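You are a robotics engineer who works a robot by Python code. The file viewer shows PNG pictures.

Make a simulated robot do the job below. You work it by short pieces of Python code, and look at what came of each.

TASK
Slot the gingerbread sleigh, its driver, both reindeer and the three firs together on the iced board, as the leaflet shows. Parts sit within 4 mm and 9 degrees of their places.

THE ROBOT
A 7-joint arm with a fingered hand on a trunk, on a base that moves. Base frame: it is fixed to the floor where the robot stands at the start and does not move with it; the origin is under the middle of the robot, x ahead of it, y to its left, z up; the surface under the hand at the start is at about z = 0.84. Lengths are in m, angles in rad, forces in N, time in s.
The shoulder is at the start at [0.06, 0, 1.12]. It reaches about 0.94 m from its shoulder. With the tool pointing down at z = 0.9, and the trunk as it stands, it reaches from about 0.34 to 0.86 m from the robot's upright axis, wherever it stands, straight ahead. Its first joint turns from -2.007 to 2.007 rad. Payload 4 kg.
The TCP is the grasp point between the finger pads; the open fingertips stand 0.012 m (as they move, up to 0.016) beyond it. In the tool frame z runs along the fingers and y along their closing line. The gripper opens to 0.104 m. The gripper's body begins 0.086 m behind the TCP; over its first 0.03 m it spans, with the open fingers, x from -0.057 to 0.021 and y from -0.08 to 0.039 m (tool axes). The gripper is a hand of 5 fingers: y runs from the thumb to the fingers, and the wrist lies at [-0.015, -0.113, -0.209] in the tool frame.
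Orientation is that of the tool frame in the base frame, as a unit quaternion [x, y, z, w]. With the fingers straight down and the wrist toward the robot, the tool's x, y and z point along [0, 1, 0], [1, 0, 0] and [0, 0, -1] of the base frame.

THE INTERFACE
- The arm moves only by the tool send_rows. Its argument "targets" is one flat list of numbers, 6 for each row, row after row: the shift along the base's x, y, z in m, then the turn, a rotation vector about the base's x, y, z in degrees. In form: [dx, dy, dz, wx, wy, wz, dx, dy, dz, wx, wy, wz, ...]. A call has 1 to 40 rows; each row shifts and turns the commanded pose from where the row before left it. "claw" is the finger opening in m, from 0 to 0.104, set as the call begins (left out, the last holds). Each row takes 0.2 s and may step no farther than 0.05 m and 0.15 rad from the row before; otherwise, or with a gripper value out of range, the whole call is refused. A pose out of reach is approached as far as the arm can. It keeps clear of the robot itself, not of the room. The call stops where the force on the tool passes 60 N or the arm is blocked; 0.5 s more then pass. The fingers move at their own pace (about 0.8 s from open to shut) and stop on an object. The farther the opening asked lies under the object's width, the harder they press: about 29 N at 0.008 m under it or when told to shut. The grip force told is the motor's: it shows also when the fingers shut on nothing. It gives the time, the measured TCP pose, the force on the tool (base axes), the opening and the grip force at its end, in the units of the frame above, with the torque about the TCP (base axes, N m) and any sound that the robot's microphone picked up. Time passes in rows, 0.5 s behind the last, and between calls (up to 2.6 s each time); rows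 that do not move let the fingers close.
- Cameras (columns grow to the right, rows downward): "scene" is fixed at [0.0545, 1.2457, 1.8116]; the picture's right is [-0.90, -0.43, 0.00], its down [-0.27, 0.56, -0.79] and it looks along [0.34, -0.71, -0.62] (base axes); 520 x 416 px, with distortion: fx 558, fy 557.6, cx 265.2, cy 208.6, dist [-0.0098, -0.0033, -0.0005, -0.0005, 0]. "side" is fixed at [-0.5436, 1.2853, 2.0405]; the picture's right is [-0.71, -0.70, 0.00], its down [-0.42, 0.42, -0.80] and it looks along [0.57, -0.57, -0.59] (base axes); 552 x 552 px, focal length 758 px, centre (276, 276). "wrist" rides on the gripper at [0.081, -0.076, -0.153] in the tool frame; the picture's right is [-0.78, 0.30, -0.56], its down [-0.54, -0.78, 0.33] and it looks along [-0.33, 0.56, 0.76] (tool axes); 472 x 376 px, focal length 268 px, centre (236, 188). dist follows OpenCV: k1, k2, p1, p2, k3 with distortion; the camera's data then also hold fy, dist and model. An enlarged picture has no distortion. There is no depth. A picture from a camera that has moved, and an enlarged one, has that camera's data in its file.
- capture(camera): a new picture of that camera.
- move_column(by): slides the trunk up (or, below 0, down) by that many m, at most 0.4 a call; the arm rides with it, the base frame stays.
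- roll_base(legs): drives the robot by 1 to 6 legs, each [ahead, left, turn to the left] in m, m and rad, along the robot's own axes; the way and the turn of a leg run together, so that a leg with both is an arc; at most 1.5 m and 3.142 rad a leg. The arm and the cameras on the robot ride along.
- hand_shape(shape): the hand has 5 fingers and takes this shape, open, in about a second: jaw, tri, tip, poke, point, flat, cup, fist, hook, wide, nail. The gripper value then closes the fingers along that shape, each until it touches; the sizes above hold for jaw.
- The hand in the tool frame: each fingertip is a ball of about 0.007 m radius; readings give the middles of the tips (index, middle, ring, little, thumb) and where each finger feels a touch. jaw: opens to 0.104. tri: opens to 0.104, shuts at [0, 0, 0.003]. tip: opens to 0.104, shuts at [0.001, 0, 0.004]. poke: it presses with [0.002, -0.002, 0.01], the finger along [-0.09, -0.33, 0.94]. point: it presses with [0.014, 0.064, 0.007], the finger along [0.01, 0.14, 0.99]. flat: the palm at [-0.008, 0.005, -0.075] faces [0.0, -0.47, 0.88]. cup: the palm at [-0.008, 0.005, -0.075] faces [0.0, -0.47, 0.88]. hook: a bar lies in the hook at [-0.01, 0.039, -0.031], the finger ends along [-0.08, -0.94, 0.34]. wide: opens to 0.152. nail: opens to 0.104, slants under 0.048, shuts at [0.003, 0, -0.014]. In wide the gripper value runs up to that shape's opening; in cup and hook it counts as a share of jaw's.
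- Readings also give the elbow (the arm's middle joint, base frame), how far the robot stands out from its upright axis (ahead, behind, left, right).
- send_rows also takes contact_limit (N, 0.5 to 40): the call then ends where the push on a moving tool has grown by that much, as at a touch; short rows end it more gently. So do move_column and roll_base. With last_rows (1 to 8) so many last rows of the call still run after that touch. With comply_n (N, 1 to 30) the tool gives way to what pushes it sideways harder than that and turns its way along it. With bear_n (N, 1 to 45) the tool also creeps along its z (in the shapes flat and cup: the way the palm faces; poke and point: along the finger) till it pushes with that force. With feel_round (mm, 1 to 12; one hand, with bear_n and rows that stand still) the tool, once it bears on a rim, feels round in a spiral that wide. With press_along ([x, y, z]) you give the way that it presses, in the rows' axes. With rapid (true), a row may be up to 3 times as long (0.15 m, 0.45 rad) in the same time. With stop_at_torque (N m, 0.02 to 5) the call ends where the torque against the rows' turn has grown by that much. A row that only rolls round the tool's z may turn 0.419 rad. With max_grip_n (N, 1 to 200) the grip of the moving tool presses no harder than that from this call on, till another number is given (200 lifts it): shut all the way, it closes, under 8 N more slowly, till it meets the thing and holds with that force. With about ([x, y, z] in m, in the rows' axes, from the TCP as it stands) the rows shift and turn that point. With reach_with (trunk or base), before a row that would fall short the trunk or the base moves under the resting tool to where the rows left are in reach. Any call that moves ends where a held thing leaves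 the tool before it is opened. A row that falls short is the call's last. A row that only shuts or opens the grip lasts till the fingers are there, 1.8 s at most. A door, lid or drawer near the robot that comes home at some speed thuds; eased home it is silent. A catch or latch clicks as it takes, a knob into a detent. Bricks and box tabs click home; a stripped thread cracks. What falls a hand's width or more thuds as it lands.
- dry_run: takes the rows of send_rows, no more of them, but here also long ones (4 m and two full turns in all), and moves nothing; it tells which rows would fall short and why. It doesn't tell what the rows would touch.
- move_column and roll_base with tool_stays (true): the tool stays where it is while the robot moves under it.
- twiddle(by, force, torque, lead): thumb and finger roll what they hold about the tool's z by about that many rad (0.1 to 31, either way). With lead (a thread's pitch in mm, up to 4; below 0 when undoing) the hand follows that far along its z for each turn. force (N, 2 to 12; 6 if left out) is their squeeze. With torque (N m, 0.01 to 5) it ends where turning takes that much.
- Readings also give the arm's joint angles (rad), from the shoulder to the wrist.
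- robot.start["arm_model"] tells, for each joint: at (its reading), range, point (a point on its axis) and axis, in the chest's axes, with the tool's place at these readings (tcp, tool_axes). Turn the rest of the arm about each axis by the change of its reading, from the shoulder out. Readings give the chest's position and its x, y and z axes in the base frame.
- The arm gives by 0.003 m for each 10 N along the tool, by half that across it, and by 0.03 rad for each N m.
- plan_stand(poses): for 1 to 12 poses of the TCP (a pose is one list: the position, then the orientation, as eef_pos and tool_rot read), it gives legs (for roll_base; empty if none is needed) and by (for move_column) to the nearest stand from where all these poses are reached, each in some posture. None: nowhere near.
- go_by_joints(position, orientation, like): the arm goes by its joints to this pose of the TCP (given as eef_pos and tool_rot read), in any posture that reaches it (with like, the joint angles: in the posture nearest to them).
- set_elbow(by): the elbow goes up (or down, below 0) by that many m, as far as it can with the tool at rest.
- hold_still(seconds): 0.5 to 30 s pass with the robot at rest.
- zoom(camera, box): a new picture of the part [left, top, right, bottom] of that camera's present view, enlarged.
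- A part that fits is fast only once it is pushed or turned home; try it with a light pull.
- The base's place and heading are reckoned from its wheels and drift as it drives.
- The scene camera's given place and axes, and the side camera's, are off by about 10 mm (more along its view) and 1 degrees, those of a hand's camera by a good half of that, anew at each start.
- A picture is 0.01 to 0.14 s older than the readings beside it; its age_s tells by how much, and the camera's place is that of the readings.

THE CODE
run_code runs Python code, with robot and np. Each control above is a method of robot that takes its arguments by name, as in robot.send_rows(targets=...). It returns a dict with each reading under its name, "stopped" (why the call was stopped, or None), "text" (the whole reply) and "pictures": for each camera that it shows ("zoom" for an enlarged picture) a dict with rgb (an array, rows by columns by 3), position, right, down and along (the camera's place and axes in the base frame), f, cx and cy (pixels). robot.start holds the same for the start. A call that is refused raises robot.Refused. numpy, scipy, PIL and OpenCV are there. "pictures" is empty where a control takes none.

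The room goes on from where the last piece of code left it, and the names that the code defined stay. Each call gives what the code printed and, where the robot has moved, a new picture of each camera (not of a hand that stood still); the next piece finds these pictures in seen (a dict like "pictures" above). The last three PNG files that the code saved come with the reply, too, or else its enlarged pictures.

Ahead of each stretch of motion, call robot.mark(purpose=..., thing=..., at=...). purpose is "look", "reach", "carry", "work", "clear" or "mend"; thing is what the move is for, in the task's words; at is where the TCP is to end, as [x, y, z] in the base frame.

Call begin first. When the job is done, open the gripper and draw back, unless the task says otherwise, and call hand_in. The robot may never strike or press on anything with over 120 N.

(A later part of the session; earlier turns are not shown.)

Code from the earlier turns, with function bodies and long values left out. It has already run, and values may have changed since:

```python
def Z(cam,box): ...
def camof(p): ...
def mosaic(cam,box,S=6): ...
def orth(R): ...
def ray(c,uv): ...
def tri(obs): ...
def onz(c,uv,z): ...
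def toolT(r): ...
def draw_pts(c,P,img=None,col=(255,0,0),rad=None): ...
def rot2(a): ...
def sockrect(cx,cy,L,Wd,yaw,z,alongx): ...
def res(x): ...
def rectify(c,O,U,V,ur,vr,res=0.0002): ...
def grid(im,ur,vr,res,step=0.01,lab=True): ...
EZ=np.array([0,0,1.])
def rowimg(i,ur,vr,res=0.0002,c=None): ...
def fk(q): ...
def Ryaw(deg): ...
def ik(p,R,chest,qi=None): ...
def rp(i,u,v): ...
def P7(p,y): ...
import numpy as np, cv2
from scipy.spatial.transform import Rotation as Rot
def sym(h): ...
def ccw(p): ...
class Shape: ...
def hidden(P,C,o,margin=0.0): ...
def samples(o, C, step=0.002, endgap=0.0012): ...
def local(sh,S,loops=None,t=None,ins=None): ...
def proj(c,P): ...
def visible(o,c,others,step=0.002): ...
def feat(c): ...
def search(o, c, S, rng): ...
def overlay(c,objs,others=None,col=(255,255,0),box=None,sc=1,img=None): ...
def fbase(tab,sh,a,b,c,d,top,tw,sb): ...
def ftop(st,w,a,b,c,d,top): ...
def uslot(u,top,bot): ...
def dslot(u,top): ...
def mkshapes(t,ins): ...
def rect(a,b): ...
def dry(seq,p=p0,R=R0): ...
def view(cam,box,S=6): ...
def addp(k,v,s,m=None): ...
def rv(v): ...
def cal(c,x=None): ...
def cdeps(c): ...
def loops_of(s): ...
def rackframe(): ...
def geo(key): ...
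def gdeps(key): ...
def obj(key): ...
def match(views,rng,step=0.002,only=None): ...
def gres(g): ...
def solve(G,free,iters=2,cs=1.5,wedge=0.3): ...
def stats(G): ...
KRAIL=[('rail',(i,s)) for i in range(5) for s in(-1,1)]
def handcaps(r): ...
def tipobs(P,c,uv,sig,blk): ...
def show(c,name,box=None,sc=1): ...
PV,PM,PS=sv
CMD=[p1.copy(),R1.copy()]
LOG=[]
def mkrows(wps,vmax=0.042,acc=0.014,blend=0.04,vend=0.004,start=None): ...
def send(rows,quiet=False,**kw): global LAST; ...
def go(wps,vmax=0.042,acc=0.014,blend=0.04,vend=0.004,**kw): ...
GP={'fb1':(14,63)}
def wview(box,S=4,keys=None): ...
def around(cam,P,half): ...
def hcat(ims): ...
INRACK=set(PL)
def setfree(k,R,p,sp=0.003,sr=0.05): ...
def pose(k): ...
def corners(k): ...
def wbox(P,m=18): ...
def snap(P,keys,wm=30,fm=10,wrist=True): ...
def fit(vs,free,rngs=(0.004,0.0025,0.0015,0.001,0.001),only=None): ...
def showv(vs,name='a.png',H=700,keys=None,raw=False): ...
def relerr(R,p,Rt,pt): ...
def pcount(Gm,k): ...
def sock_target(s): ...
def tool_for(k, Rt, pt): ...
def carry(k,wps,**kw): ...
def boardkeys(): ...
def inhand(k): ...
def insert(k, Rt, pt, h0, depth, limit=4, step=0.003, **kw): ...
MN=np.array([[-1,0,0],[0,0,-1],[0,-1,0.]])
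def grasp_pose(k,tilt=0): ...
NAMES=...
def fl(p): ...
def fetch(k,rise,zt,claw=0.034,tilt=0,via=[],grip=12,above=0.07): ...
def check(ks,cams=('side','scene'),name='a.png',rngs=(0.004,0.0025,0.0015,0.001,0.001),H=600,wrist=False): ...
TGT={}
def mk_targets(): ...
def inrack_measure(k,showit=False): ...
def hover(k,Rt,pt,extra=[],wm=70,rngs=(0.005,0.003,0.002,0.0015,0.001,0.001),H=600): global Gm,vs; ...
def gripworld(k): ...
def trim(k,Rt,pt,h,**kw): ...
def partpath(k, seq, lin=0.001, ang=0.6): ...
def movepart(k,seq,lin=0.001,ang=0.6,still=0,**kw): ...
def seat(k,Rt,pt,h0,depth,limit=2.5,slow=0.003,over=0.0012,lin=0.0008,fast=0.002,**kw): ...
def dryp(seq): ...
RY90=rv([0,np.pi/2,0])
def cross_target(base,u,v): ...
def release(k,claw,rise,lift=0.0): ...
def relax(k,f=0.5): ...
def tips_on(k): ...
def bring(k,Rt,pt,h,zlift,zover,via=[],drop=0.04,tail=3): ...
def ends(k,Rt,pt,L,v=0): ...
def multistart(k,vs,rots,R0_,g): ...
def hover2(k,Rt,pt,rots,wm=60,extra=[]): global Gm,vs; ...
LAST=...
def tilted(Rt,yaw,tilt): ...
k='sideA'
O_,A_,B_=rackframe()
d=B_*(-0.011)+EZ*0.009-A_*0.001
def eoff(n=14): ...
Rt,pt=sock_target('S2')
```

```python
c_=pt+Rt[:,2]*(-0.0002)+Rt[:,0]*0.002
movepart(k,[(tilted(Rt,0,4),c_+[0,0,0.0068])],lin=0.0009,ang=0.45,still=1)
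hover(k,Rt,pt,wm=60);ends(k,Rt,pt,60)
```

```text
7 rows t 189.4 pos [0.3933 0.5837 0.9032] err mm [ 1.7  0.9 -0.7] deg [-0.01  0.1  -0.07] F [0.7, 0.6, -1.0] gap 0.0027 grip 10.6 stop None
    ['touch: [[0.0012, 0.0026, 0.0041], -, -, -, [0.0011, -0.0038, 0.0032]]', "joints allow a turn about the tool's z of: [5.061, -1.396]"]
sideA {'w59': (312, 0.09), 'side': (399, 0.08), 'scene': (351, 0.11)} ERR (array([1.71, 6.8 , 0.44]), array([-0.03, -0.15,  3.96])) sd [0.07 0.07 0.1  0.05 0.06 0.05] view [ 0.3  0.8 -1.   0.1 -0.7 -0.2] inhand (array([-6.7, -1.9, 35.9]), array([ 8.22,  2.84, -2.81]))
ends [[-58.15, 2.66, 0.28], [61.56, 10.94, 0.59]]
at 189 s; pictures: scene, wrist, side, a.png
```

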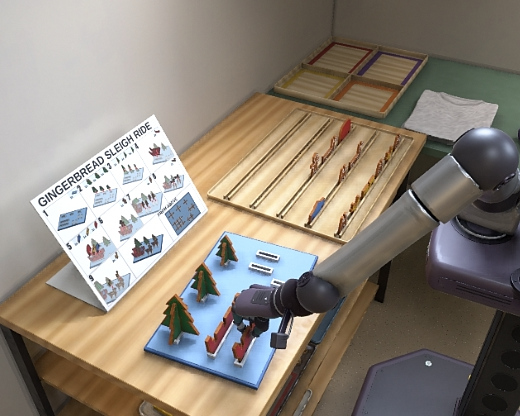

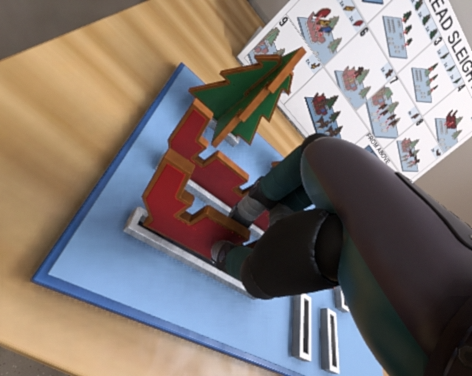

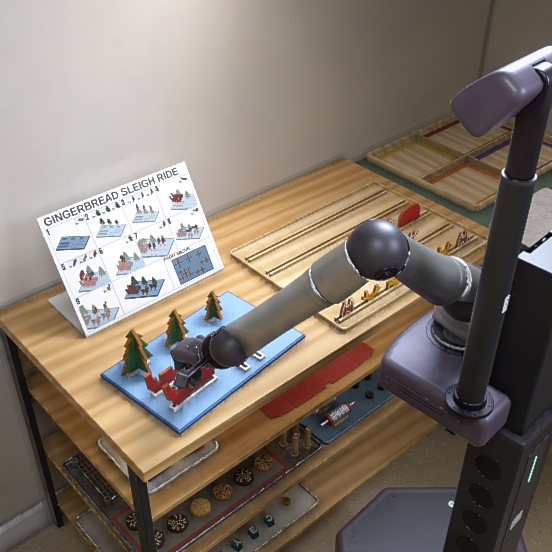

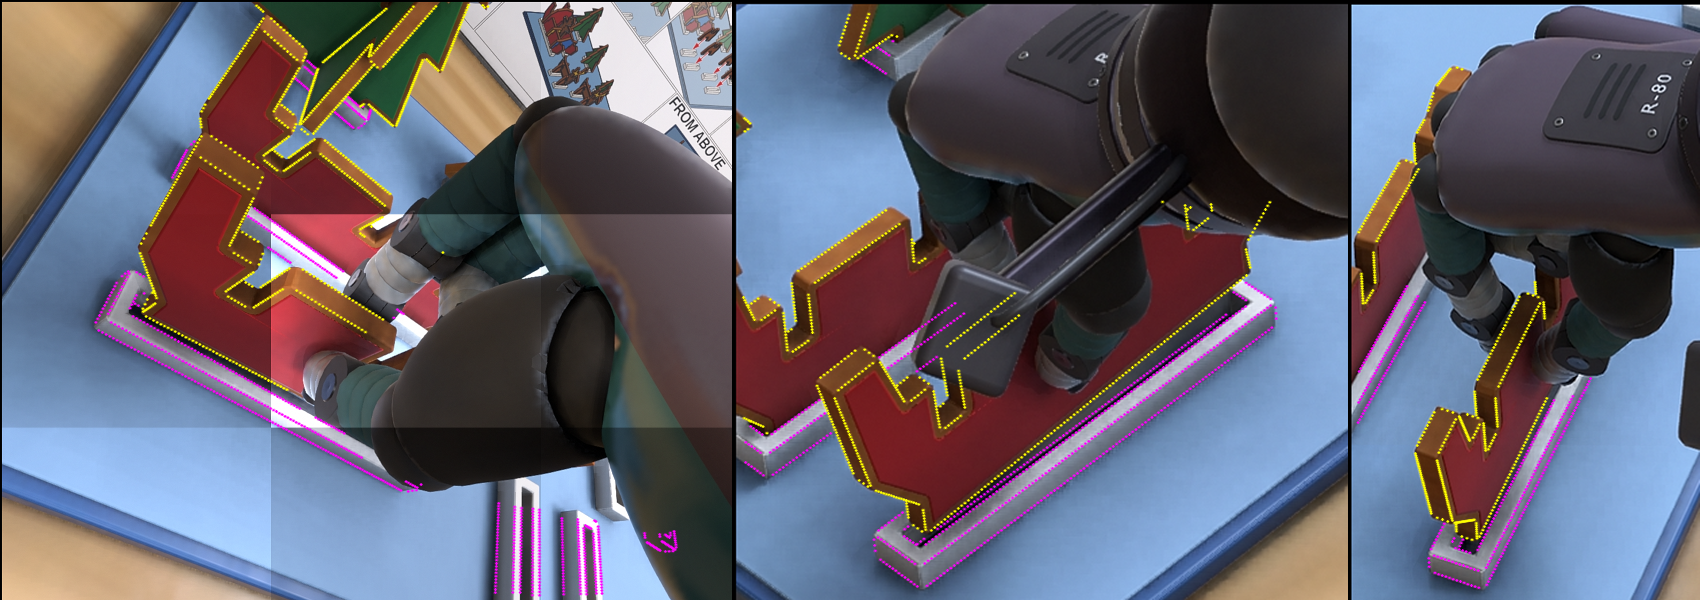

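```python
Rr,pp_=pose(k);q_=pp_-Rt[:,2]*0.00058
movepart(k,[(Rr,q_-[0,0,0.0003],0.0004),(Rr,q_-[0,0,0.0045])],lin=0.00085,contact_limit=2)
hover2(k,Rt,pt,[(0,0,0),(0,0,-2.5),(0,1.5,-2.5),(0,-1.5,-2.5)]);ends(k,Rt,pt,60)
```

```text
7 rows t 191.2 pos [0.3935 0.5836 0.8988] err mm [ 1.3  0.8 -0.6] deg [-0.01  0.1  -0.07] F [0.1, -0.6, -0.4] gap 0.0027 grip 11.1 stop None
    ['touch: [[0.0024, 0.0028, 0.0034], -, -, -, [0.0019, -0.0046, 0.003]]', "joints allow a turn about the tool's z of: [5.061, -0.873]"]
best (np.int64(967), (0, 0, -2.5)) {'w60': (316, 0.08), 'side': (402, 0.11), 'scene': (372, 0.12)}
ERR (array([0.58, 2.3 , 0.08]), array([ 0.26, -0.82,  1.41])) inhand (array([-5.6, -2.2, 35.7]), array([ 8.03,  5.34, -1.94]))
ends [[-59.4, 0.83, -0.78], [60.55, 3.77, 0.94]]
at 191 s; pictures: scene, wrist, side, a.png
```

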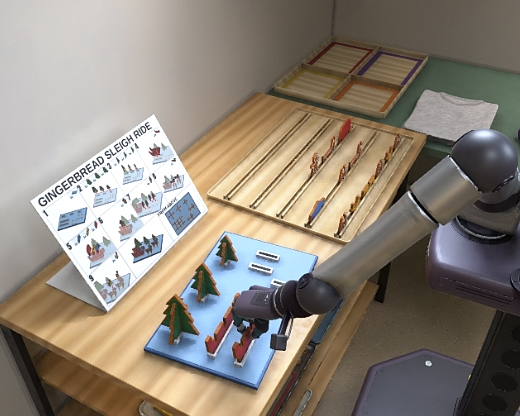

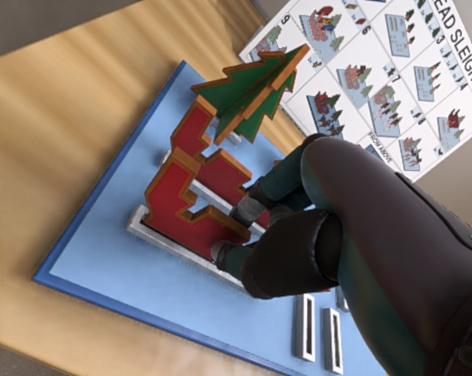

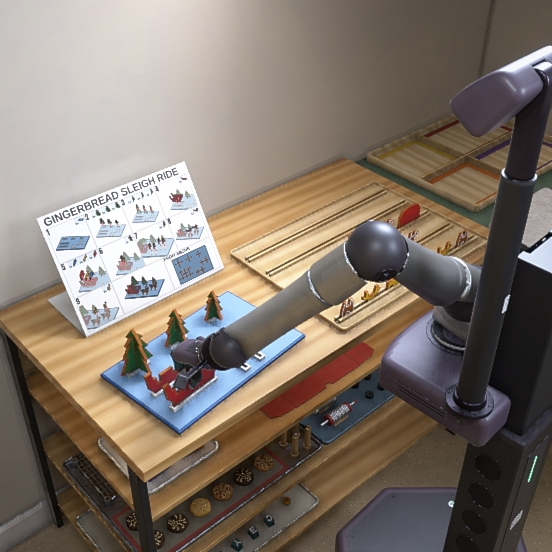

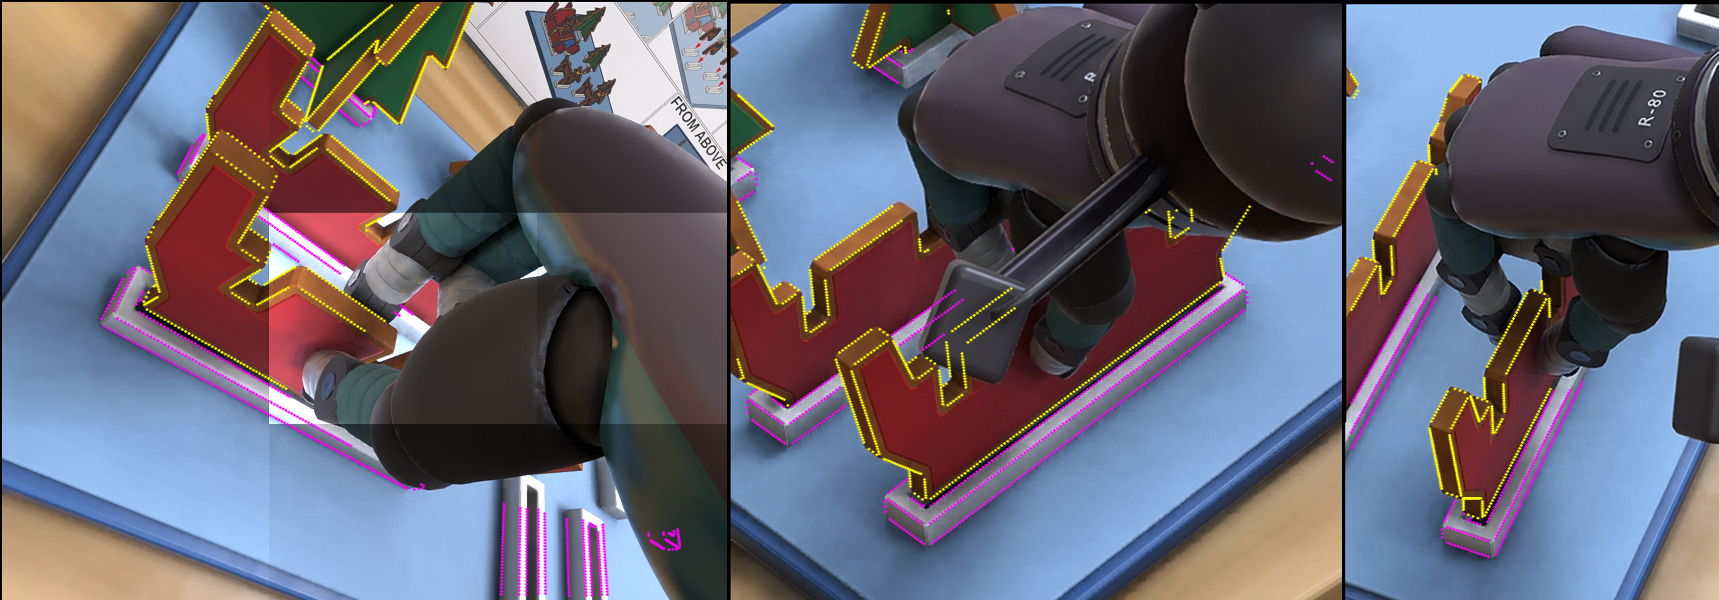

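```python
Rr,pp_=pose(k)
movepart(k,[(tilted(Rt,0.9,1.4),pp_-Rt[:,2]*0.0001)],lin=0.0008,ang=0.4,contact_limit=2)
hover2(k,Rt,pt,[(0,0,0),(0,-1,2.5),(0,-1,0)]);ends(k,Rt,pt,60)
```

```text
5 rows t 192.5 pos [0.3947 0.5836 0.8976] err mm [ 2.5  0.9 -1.8] deg [-0.28 -0.09 -0.27] F [0.1, 0.5, -0.9] gap 0.0027 grip 10.7 stop None
    ['touch: [[0.0018, 0.0028, 0.0042], -, -, -, [0.002, -0.0042, 0.0022]]', "joints allow a turn about the tool's z of: [5.061, -0.873]"]
best (np.int64(826), (0, -1, 0)) {'w61': (309, 0.09), 'side': (386, 0.1), 'scene': (287, 0.15)}
ERR (array([ 2.34,  2.9 , -0.7 ]), array([0.21, 1.09, 4.28])) inhand (array([-7.4, -1.4, 35.4]), array([ 7.79,  2.47, -2.32]))
ends [[-57.48, -1.58, 0.43], [62.17, 7.38, -1.83]]
at 192 s; pictures: scene, wrist, side, a.png
```

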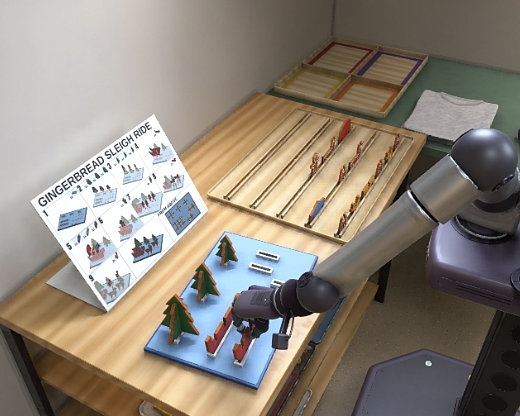

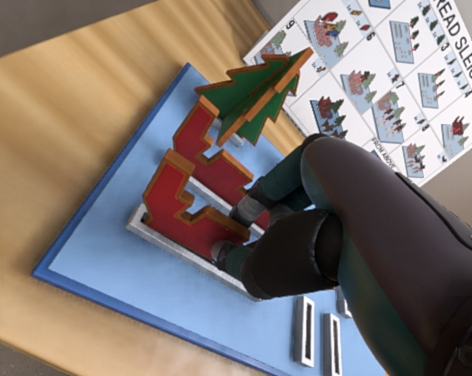

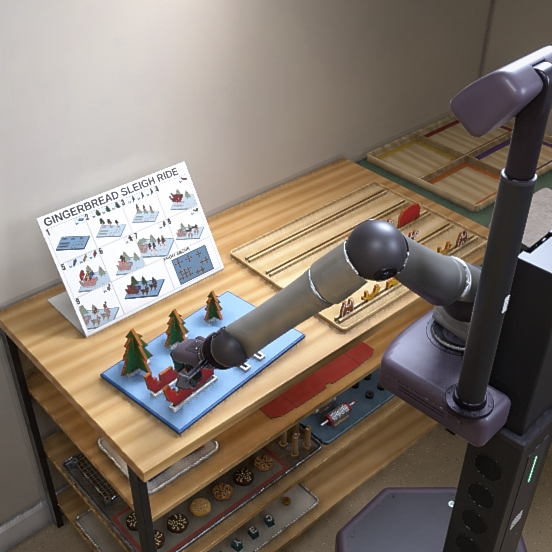

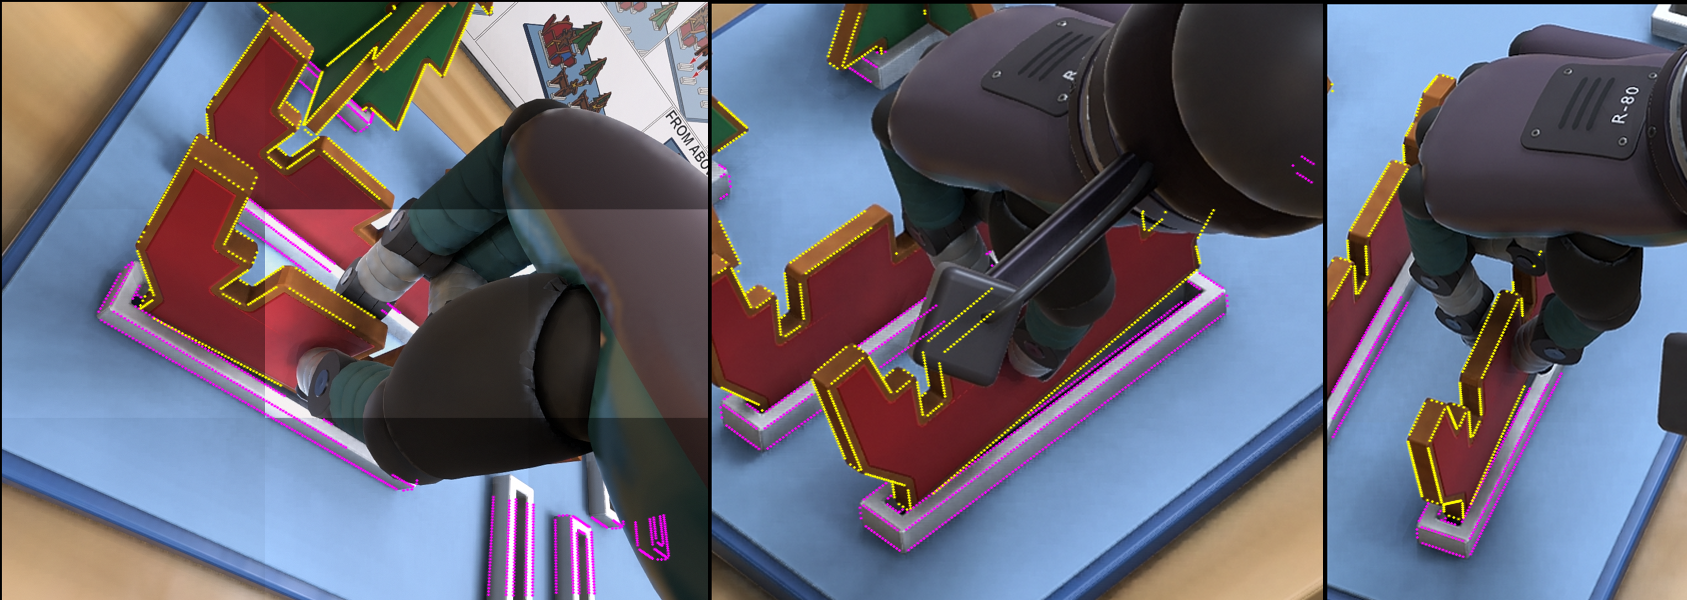

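```python
Rr,pp_=pose(k);g_=gripworld(k);D=rv([0,0,np.radians(0.3)]);setfree(k,D@Rr,g_+D@(pp_-g_))
c_=pt+Rt[:,2]*(-0.0001)+Rt[:,0]*0.0002
movepart(k,[(tilted(Rt,0,4.2),c_+[0,0,0.0016]),(tilted(Rt,0,3.5),c_-[0,0,0.0012])],lin=0.0008,ang=0.55,contact_limit=2)
hover(k,Rt,pt,wm=60);ends(k,Rt,pt,60)
```

```text
8 rows t 194.6 pos [0.3946 0.5859 0.8941] err mm [ 2.8  1.4 -1.3] deg [-0.08 -0.27  0.05] F [-0.9, 0.1, -0.4] gap 0.0027 grip 10.7 stop None
    ['touch: [[0.0019, 0.0032, 0.0039], -, -, -, [0.0022, -0.0039, 0.0031]]', "joints allow a turn about the tool's z of: [5.061, -0.873]"]
sideA {'w62': (237, 0.09), 'side': (314, 0.11), 'scene': (295, 0.13)} ERR (array([-0.4 , -1.41, -0.08]), array([0.3 , 0.06, 4.21])) sd [0.09 0.08 0.11 0.06 0.1  0.05] view [-0.2  0.1 -2.9 -1.5 -1.8 -0.5] inhand (array([-6.8, -1.4, 35.5]), array([ 7.44,  1.8 , -2.71]))
ends [[-60.23, -5.81, -0.02], [59.44, 2.99, -0.13]]
at 195 s; pictures: scene, wrist, side, a.png
```

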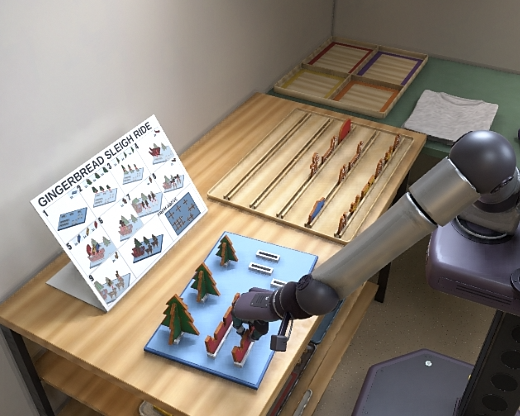

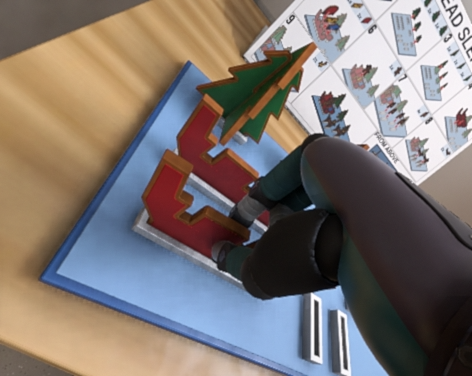

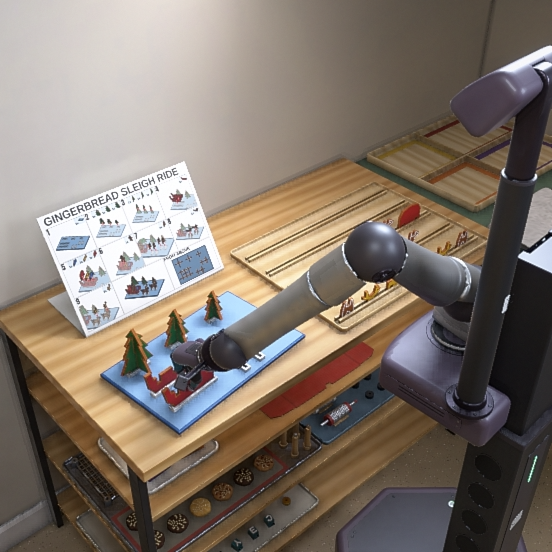

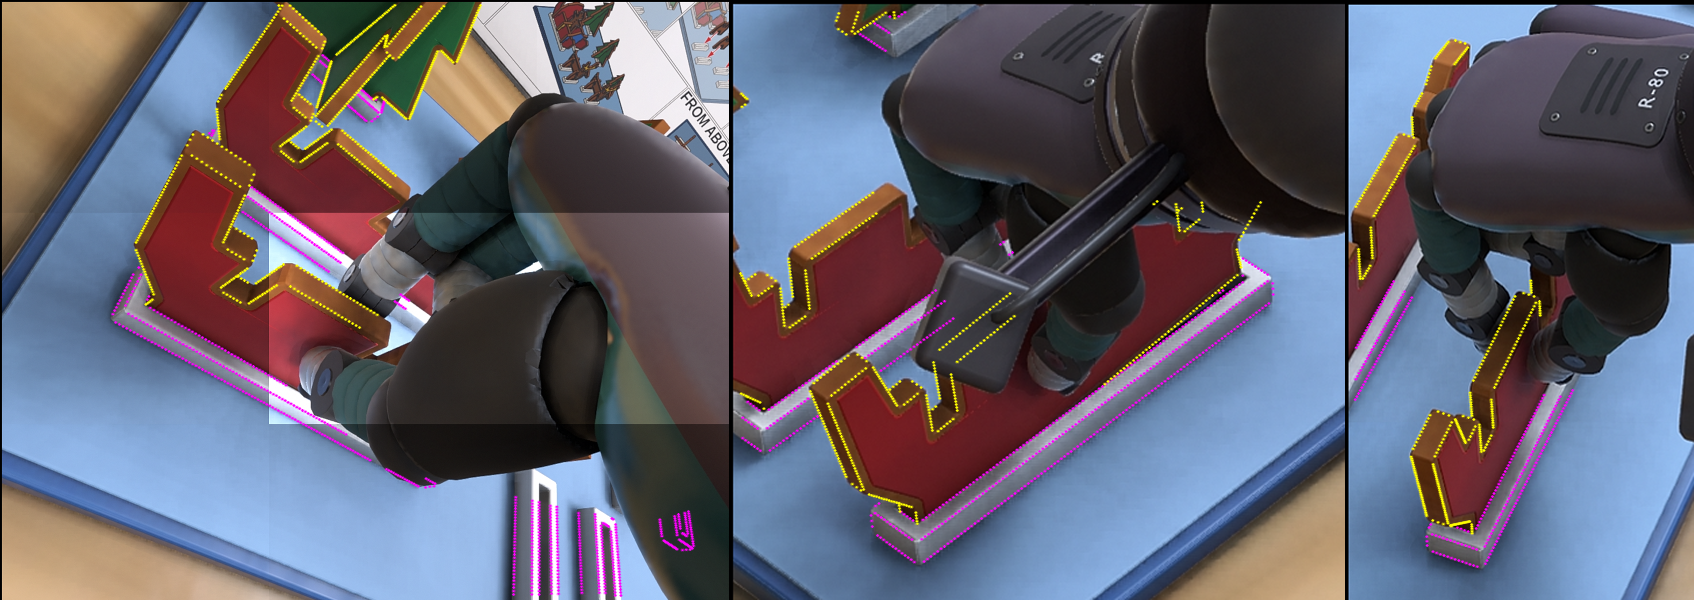

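```python
c_=pt+Rt[:,2]*(-0.0001)
movepart(k,[(tilted(Rt,0,2.5),c_-[0,0,0.0045]),(Rt,c_-[0,0,0.0085],0.0012),(Rt,c_-[0,0,0.0103],0.0012)],lin=0.0009,ang=0.6,contact_limit=3)
hover(k,*TGT[k],wm=60);ends(k,Rt,pt,60)
```

```text
11 rows t 197.3 pos [0.3955 0.5828 0.8869] err mm [ 3.3  1.3 -0.3] deg [-0.13 -0.21  0.21] F [-0.7, 0.3, 1.2] gap 0.0027 grip 11.0 stop None
    ['touch: [[0.0018, 0.003, 0.0042], -, -, -, [0.0024, -0.0036, 0.0028]]', "joints allow a turn about the tool's z of: [5.061, -3.665]"]
sideA {'w63': (227, 0.07), 'side': (301, 0.08), 'scene': (286, 0.12)} ERR (array([ 0.42, -0.06, -0.45]), array([ 0.05, -0.  ,  0.  ])) sd [0.1  0.09 0.12 0.07 0.11 0.05] view [-0.6  0.6 -1.9 -1.  -1.6  0.8] inhand (array([-7.2, -0.9, 34.4]), array([ 7.39,  1.8 , -2.71]))
ends [[-59.58, -9.06, -0.46], [60.42, -9.06, -0.45]]
at 197 s; pictures: scene, wrist, side, a.png
```

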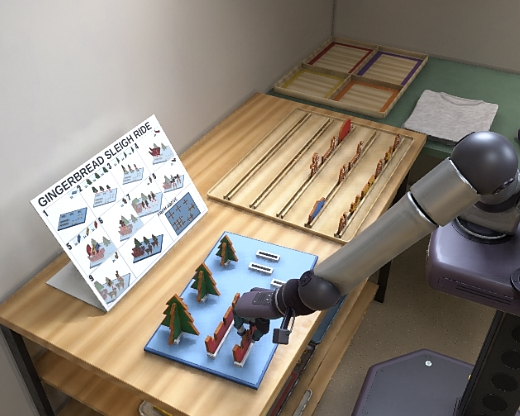

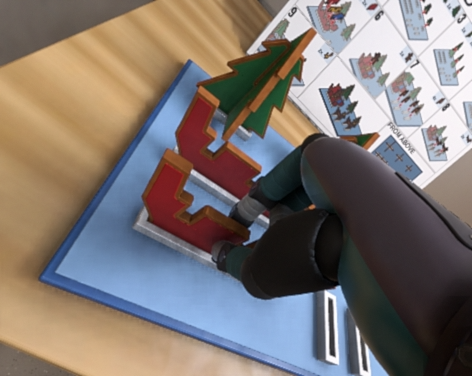

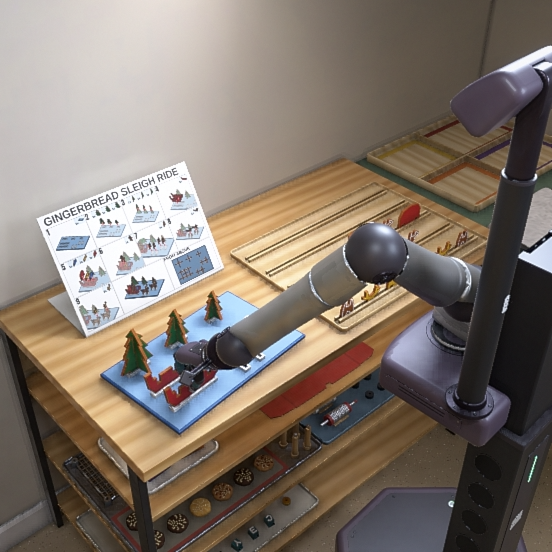

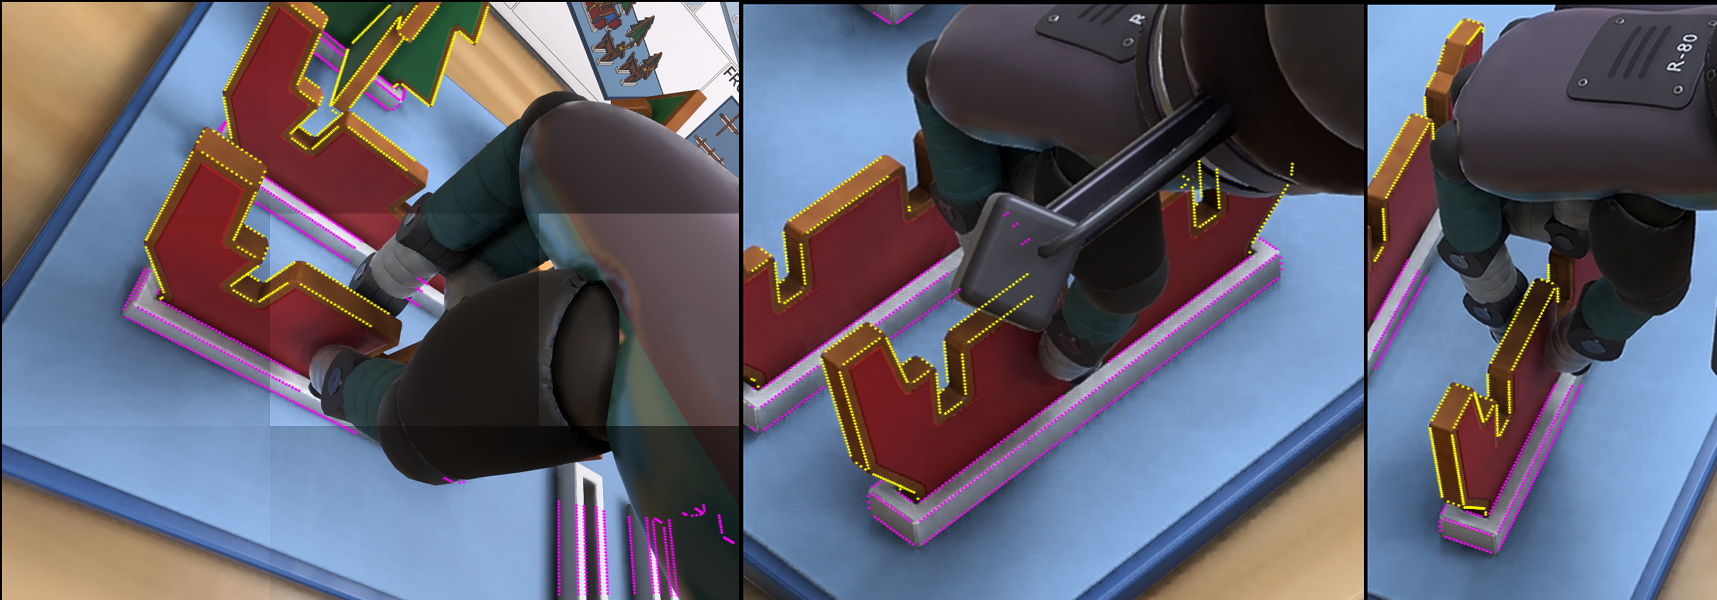

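```python
MNT=np.array([0.081,-0.0764,-0.153]);GRK=np.array([0.0008,-0.0015,0.0033])
QH=Rot.from_rotvec(np.radians([5.0,0,-4.3])).as_matrix();NN=QH@MN[:,2]
def truetool(w):
    v=PV[w['id']];p,R=toolT(w['r']);Rc0=w['R0']@rv(v[3:]).T;Rt_=Rc0.T@orth(np.array([[-0.7762,0.2957,-0.5568],[-0.5342,-0.7775,0.3319],[-0.3347,0.5551,0.7615]]))
    return w['C0']+v[:3]-Rt_@MNT,Rt_
def approach(k,rise,zt,claw=0.028,via=[],above=0.06,pre=0.014,tilt=0):
    gp,gR=grasp_pose(k,tilt);robot.mark(purpose='reach',thing=NAMES[k],at=fl(gp));gp=gp-eoff()
    w=[(np.r_[CMD[0][:2],max(zt,CMD[0][2]+rise)],CMD[1],max(0.015,zt-CMD[0][2]-rise))]+via+[(np.r_[gp[:2],max(zt,gp[2]+above)],gR,0.03),(gp+[0,0,pre],gR)]
    return go(w,claw=claw)
def pinch(k,grip=11,tilt=0):
    gp,gR=grasp_pose(k,tilt);o=obj(('rack',k));l=o['sh'].loops[0]
    w=wview(wbox(np.c_[l,0*l[:,0]]@o['R'].T+o['p'],60),4,KRAIL+[('rack',j) for j in INRACK])
    Gw,sd=fit([w],[],(0.003,0.002,0.001,0.001));tp,tR=truetool(w);d=gp-tp
    print('to go',np.round(d*1000,1),'by reading',np.round((gp-toolT(LAST)[0])*1000,1),stats(Gw))
    assert np.linalg.norm(d[:2])<0.006
    dz=d[2];send([np.r_[d[:2]*0.6,dz*0.4,0,0,0],np.r_[d[:2]*0.4,dz*0.35,0,0,0],[0,0,dz*0.25,0,0,0]])
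    r=send([[0]*6],claw=0.0,max_grip_n=grip)
    INRACK.discard(k);setfree(k,o['R'],o['p']);return r
GP.update(yel=(13.5,24.5),blue=(0,35),red=(0,52))
def sleigh_target(u,v):
    (R1_,p1_),(R2_,p2_)=pose('sideB'),pose('sideA')
    a=p1_+R1_@np.array([u,v,0])/1000;b=p2_+R2_@np.array([u,v,0])/1000;x=a-b;x[2]=0;x/=np.linalg.norm(x)
    return np.c_[x,EZ,np.cross(x,EZ)],(a+b)/2
cs_=(TGT['sideA'][1]+TGT['sideB'][1])/2
for j,u in (('yel',0),('blue',45),('red',-45)): TGT[j]=(TGT['sideA'][0]@RY90,cs_+TGT['sideA'][0]@np.array([u,15.7,0])/1000)
gp,gR=grasp_pose('yel');tR=TGT['yel'][0]@MN.T@QH.T
print(dryp([(CMD[0]+[0,0,0.08],CMD[1]),(gp+[0,0,0.09],gR),(gp,gR),(gp+[0,0,0.09],gR),(TGT['yel'][1]+[0,0,0.08],tR),(TGT['yel'][1]+[0,0,0.025],tR)]))
release('sideA',0.024,0.045)
k='yel';approach(k,0.045,0.96);print(LAST['joint angles'],LAST['elbow'])
```

```text
every row is in reach
fingertips at the last pose, as now bent (base frame): [[0.426, 0.584, 0.89], [0.437, 0.569, 0.952], [0.453, 0.566, 0.959], [0.465, 0.564, 0.963], [0.427, 0.566, 0.89]]
1 rows t 198.8 pos [0.3955 0.5824 0.8864] err mm [ 3.3  0.9 -0.8] deg [-0.12 -0.05  0.05] F [-0.1, 0.2, 0.3] gap 0.023 grip 0.2 stop None
    ['mean force: [-0.14, 0.62, 0.35]', "joints allow a turn about the tool's z of: [5.061, -3.665]"]
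22 rows t 204.2 pos [ 0.3262 -0.0787  0.8862] err mm [ 1.9 -0.4 -0.4] deg [-0.   -0.03 -0.03] F [0.6, 0.3, -0.2] gap 0.0259 grip 0.1 stop None
    ["joints allow a turn about the tool's z of: [6.283, -3.491]"]
[-0.005, 1.002, -1.093, 2.234, 2.072, 1.241, -2.243] [0.3049, 0.1707, 1.3093]
at 204 s; pictures: scene, wrist, side
```

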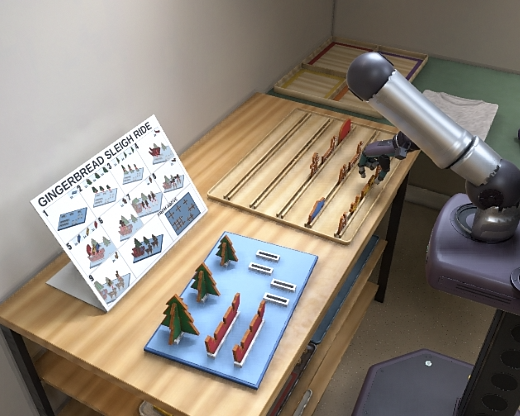

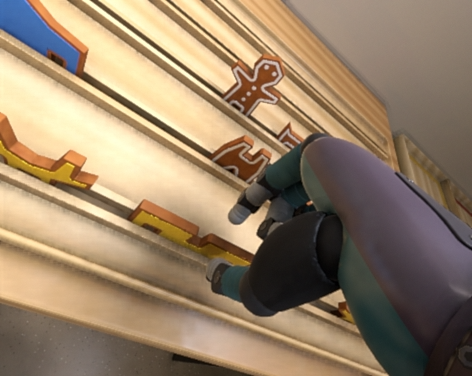

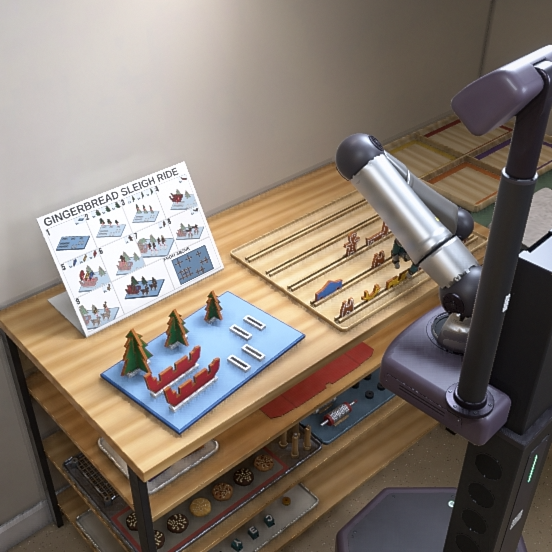

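```python
pinch(k)
def inrack_measure(k,showit=False):
    o=obj(('rack',k));vs=snap(corners(k),KRAIL+[('rack',j) for j in INRACK]+[('free',k)],wm=40)
    Gm,sd=fit(vs,[k]);print('at rack',pcount(Gm,k),relerr(*pose(k),o['R'],o['p']),inhand(k))
    if showit: showv(vs,'b.png',450)
    return vs
inrack_measure(k,True);tips_on(k);check(['sideA','sideB']);
```

```text
to go [  1.9   1.2 -15.1] by reading [  0.7   1.2 -14.2] {'w64': (424, 0.1)}
3 rows t 205.4 pos [ 0.328  -0.0771  0.8726] err mm [1.8 0.  1.1] deg [-0.   -0.03 -0.03] F [0.2, 0.2, -0.1] gap 0.0259 grip 0.0 stop None
    ["joints allow a turn about the tool's z of: [6.283, -3.491]"]
1 rows t 206.8 pos [ 0.328  -0.0771  0.8726] err mm [1.8 0.  1.1] deg [-0.   -0.03 -0.03] F [-0.4, 0.2, 1.1] gap 0.003 grip 11.1 stop None
    ['mean force: [-0.13, -0.24, 0.13]', 'touch: [[0.0053, 0.0008, 0.0036], -, -, -, [0.0016, -0.0066, 0.003]]', "joints allow a turn about the tool's z of: [6.283, -3.491]"]
at rack {'w65': (193, 0.06), 'side': (184, 0.21), 'scene': (159, 0.12)} (array([-0.84,  0.8 , -0.19]), array([0.35, 0.88, 0.64])) (array([14.7, -3.8, 26.4]), array([ 4.98, -0.6 , -5.23]))
tips in part frame [[ 9.6 24.3 -7. ]
 [12.2 24.1  8.6]] [0.0059, 0.0042, 0.0037] [0.0018, -0.011, 0.0025] ['touch: [[0.0053, 0.0008, 0.0036], -, -, -, [0.0016, -0.0066, 0.003]]']
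touch [[ 9.8 24.1 -3.5]
 [12.8 24.   4.2]]
sideA {'side': (567, 0.08), 'scene': (477, 0.13)} (array([ 0.49, -0.21, -0.5 ]), array([ 0.19, -0.05, -0.02]))
sideB {'side': (575, 0.07), 'scene': (536, 0.1)} (array([-0.03, -0.22, -0.52]), array([ 0.18, -0.1 , -0.03]))
at 207 s; pictures: scene, wrist, side, b.png, a.png
```

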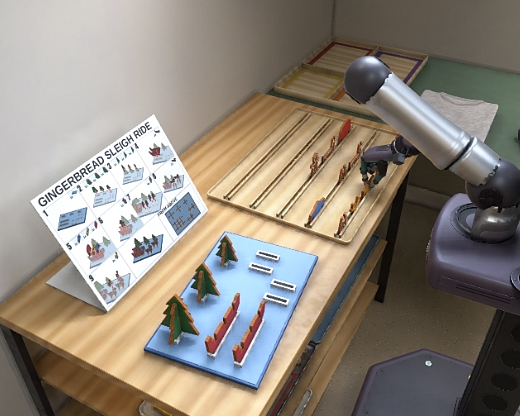

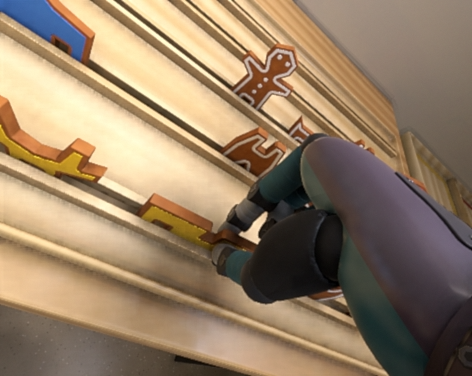

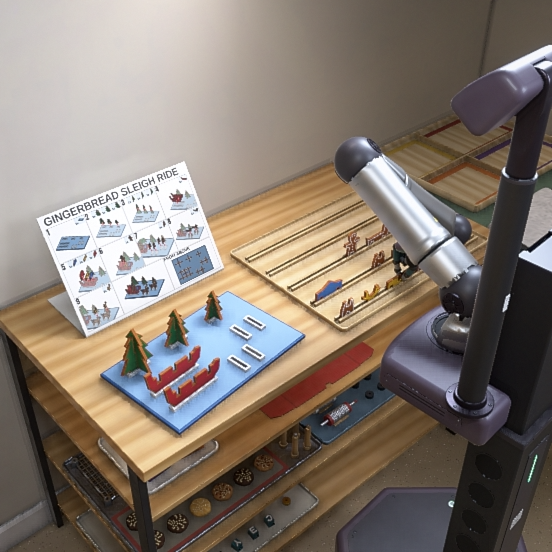

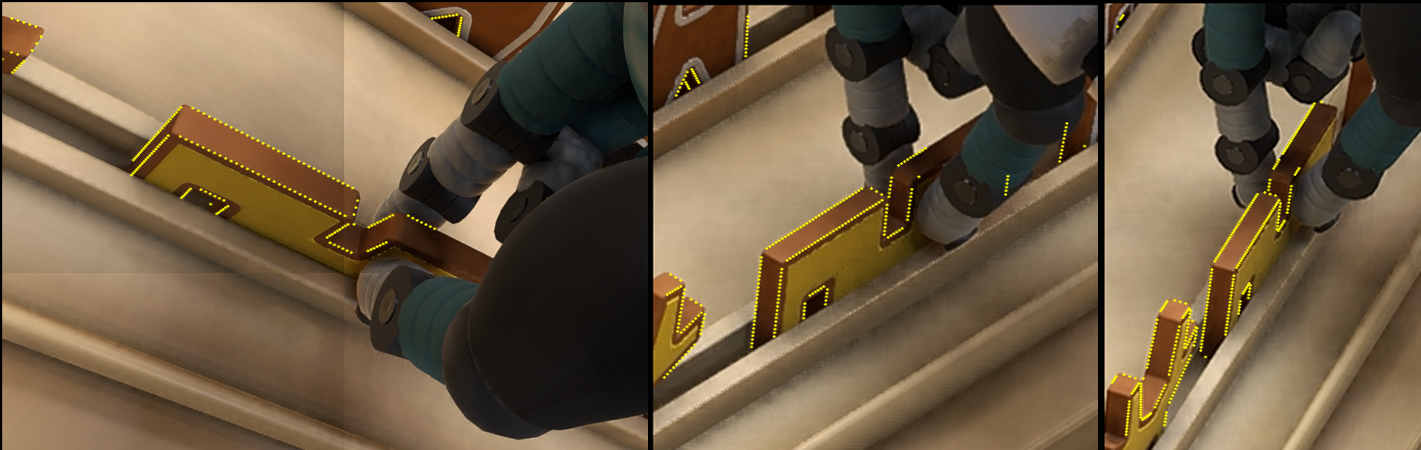

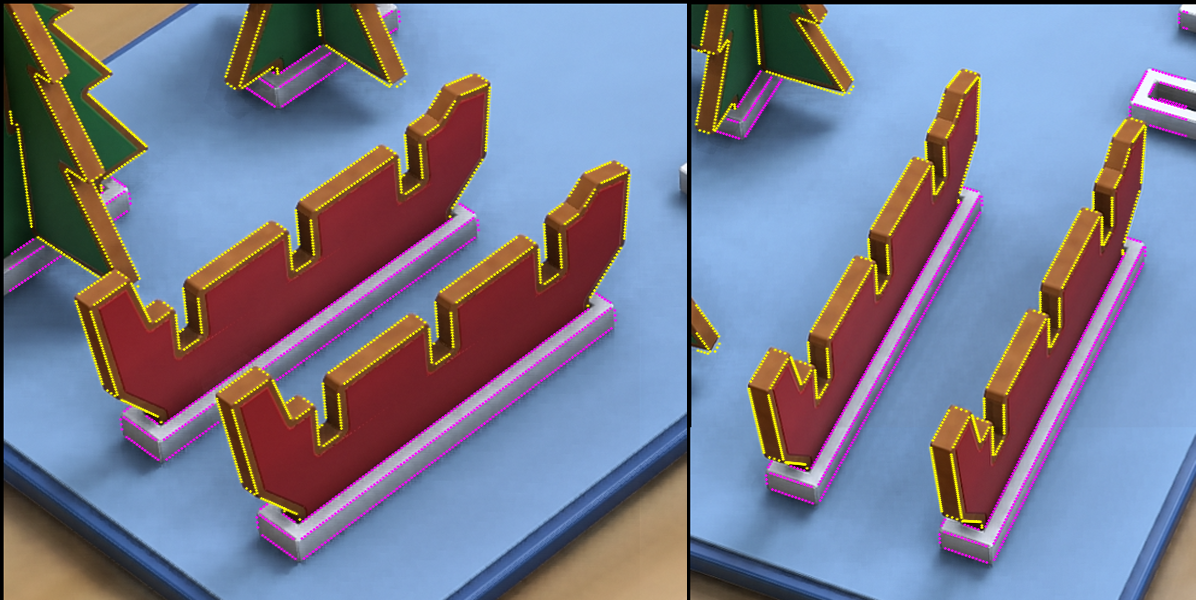

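```python
def bring(k,Rt,pt,h,zlift,zover,via=[],drop=0.04,tail=3,test=True):
    e=toolT(LAST)[0]-CMD[0];sv=pose(k)
    R,p=pose(k);setfree(k,R,p-e)
    tp,tR=tool_for(k,Rt,pt+[0,0,h]);tp=tp-eoff()
    w=[(CMD[0]+[0,0,zlift],CMD[1],min(0.05,zlift-0.03))]+via+[(tp+[0,0,zover],tR,min(drop,zover-0.012)),(tp+[0,0,0.0012*tail],tR)]
    rows=np.vstack([mkrows(w),[[0,0,-0.0012,0,0,0]]*tail])
    if test:
        t=robot.dry_run(targets=[float(a) for a in rows.ravel()])['text']
        if not t.startswith('every row'): setfree(k,*sv);raise RuntimeError(t)
    robot.mark(purpose='carry',thing=NAMES[k],at=fl(tp-[0,0,h+0.02]))
    R,p=pose(k);c0=[CMD[0].copy(),CMD[1].copy()]
    r=send(rows);D=CMD[1]@c0[1].T;setfree(k,D@R,toolT(r)[0]+D@(p-c0[0]));return r
GP['yel']=(11,24)
Rt,pt=sleigh_target(0,48.9)
bring(k,Rt,pt,0.006,0.095,0.035)
hover2(k,Rt,pt,[(0,0,0),(0,4,0),(0,-4,0),(0,8,0)],wm=80);ends(k,Rt,pt,30);tips_on(k);print(LAST['joint angles'],LAST['elbow'])
```

```text
25 rows t 213.0 pos [0.4413 0.5784 0.9349] err mm [ 3.1  0.9 -1.1] deg [ 0.2  -0.19  0.05] F [0.0, 0.1, -0.6] gap 0.0002 grip 10.9 stop None
    ['touch: [[0.002, 0.0009, 0.0043], -, -, -, [0.0011, -0.007, 0.0037]]', "joints allow a turn about the tool's z of: [3.491, -1.745]"]
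best (np.int64(628), (0, -4, 0)) {'w66': (221, 0.09), 'side': (286, 0.14), 'scene': (285, 0.14)}
ERR (array([3.47, 6.75, 0.16]), array([-0.71, -5.11,  4.43])) inhand (array([ 8.5, -4.9, 27.1]), array([ 5.45, -5.27, -0.31]))
ends [[-26.32, 4.43, -2.5], [33.27, 9.08, 2.82]]
tips in part frame [[11.3 22.  -8.9]
 [11.8 20.5  7.6]] [0.0025, 0.0053, 0.0039] [0.0018, -0.0112, 0.0037] ['touch: [[0.002, 0.0009, 0.0043], -, -, -, [0.0011, -0.007, 0.0037]]']
touch [[11.7 21.2 -4.5]
 [12.6 20.9  3.4]]
[-1.1, 1.026, -0.892, 1.457, 1.67, 1.187, -1.878] [0.1476, 0.4378, 1.3018]
at 213 s; pictures: scene, wrist, side
```

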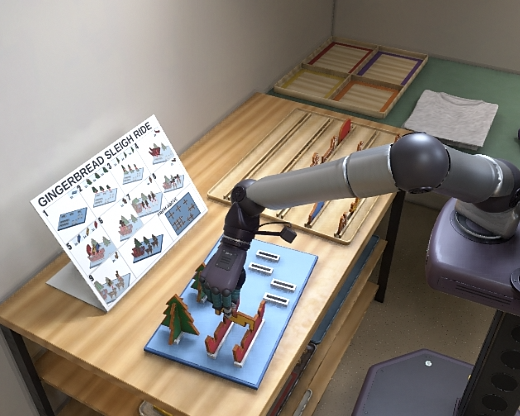

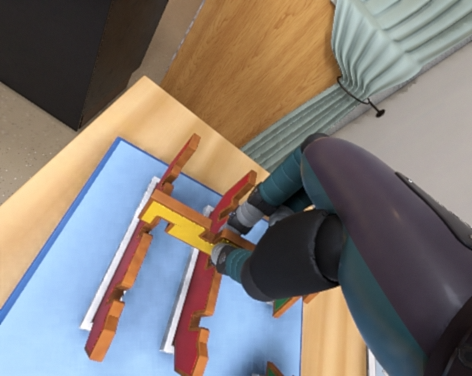

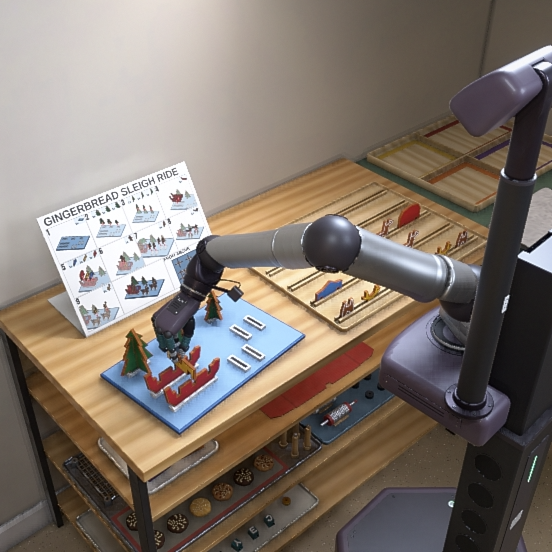

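```python
GP['yel']=(11.8,21)
Rt,pt=sleigh_target(0,48.9);Rc_,pc_=sleigh_target(0,33)
movepart(k,[(Rt,pt+[0,0,0.003],0.0012),(Rc_,pc_+[0,0,0.0025],0.003)],ang=1.2,still=1,contact_limit=2.5)
hover2(k,Rc_,pc_,[(0,0,0),(0,3,0),(0,-3,0)],wm=80);ends(k,Rc_,pc_,30);tips_on(k)
```

```text
13 rows t 216.0 pos [0.4395 0.5775 0.9148] err mm [ 2.9 -0.7 -0.3] deg [ 0.23 -0.15 -0.06] F [0.8, -1.1, -0.6] gap 0.0002 grip 10.6 stop None
    ['touch: [[0.0022, 0.0012, 0.0037], -, -, -, [0.0014, -0.0059, 0.0027]]', "joints allow a turn about the tool's z of: [3.491, -1.396]"]
best (np.int64(653), (0, 3, 0)) {'w67': (217, 0.08), 'side': (272, 0.12), 'scene': (288, 0.12)}
ERR (array([-0.12,  2.5 ,  1.54]), array([-0.47,  0.33,  0.35])) inhand (array([ 8.6, -6.4, 26.9]), array([ 5.93, -5.6 , -0.63]))
ends [[-30.12, 2.32, 1.72], [29.87, 2.69, 1.37]]
tips in part frame [[11.4 23.1 -8.3]
 [11.8 21.4  8.1]] [0.0025, 0.0053, 0.0039] [0.0018, -0.0112, 0.0037] ['touch: [[0.0022, 0.0012, 0.0037], -, -, -, [0.0014, -0.0059, 0.0027]]']
touch [[11.7 22.8 -4.2]
 [12.4 23.   2.9]]
at 216 s; pictures: scene, wrist, side
```

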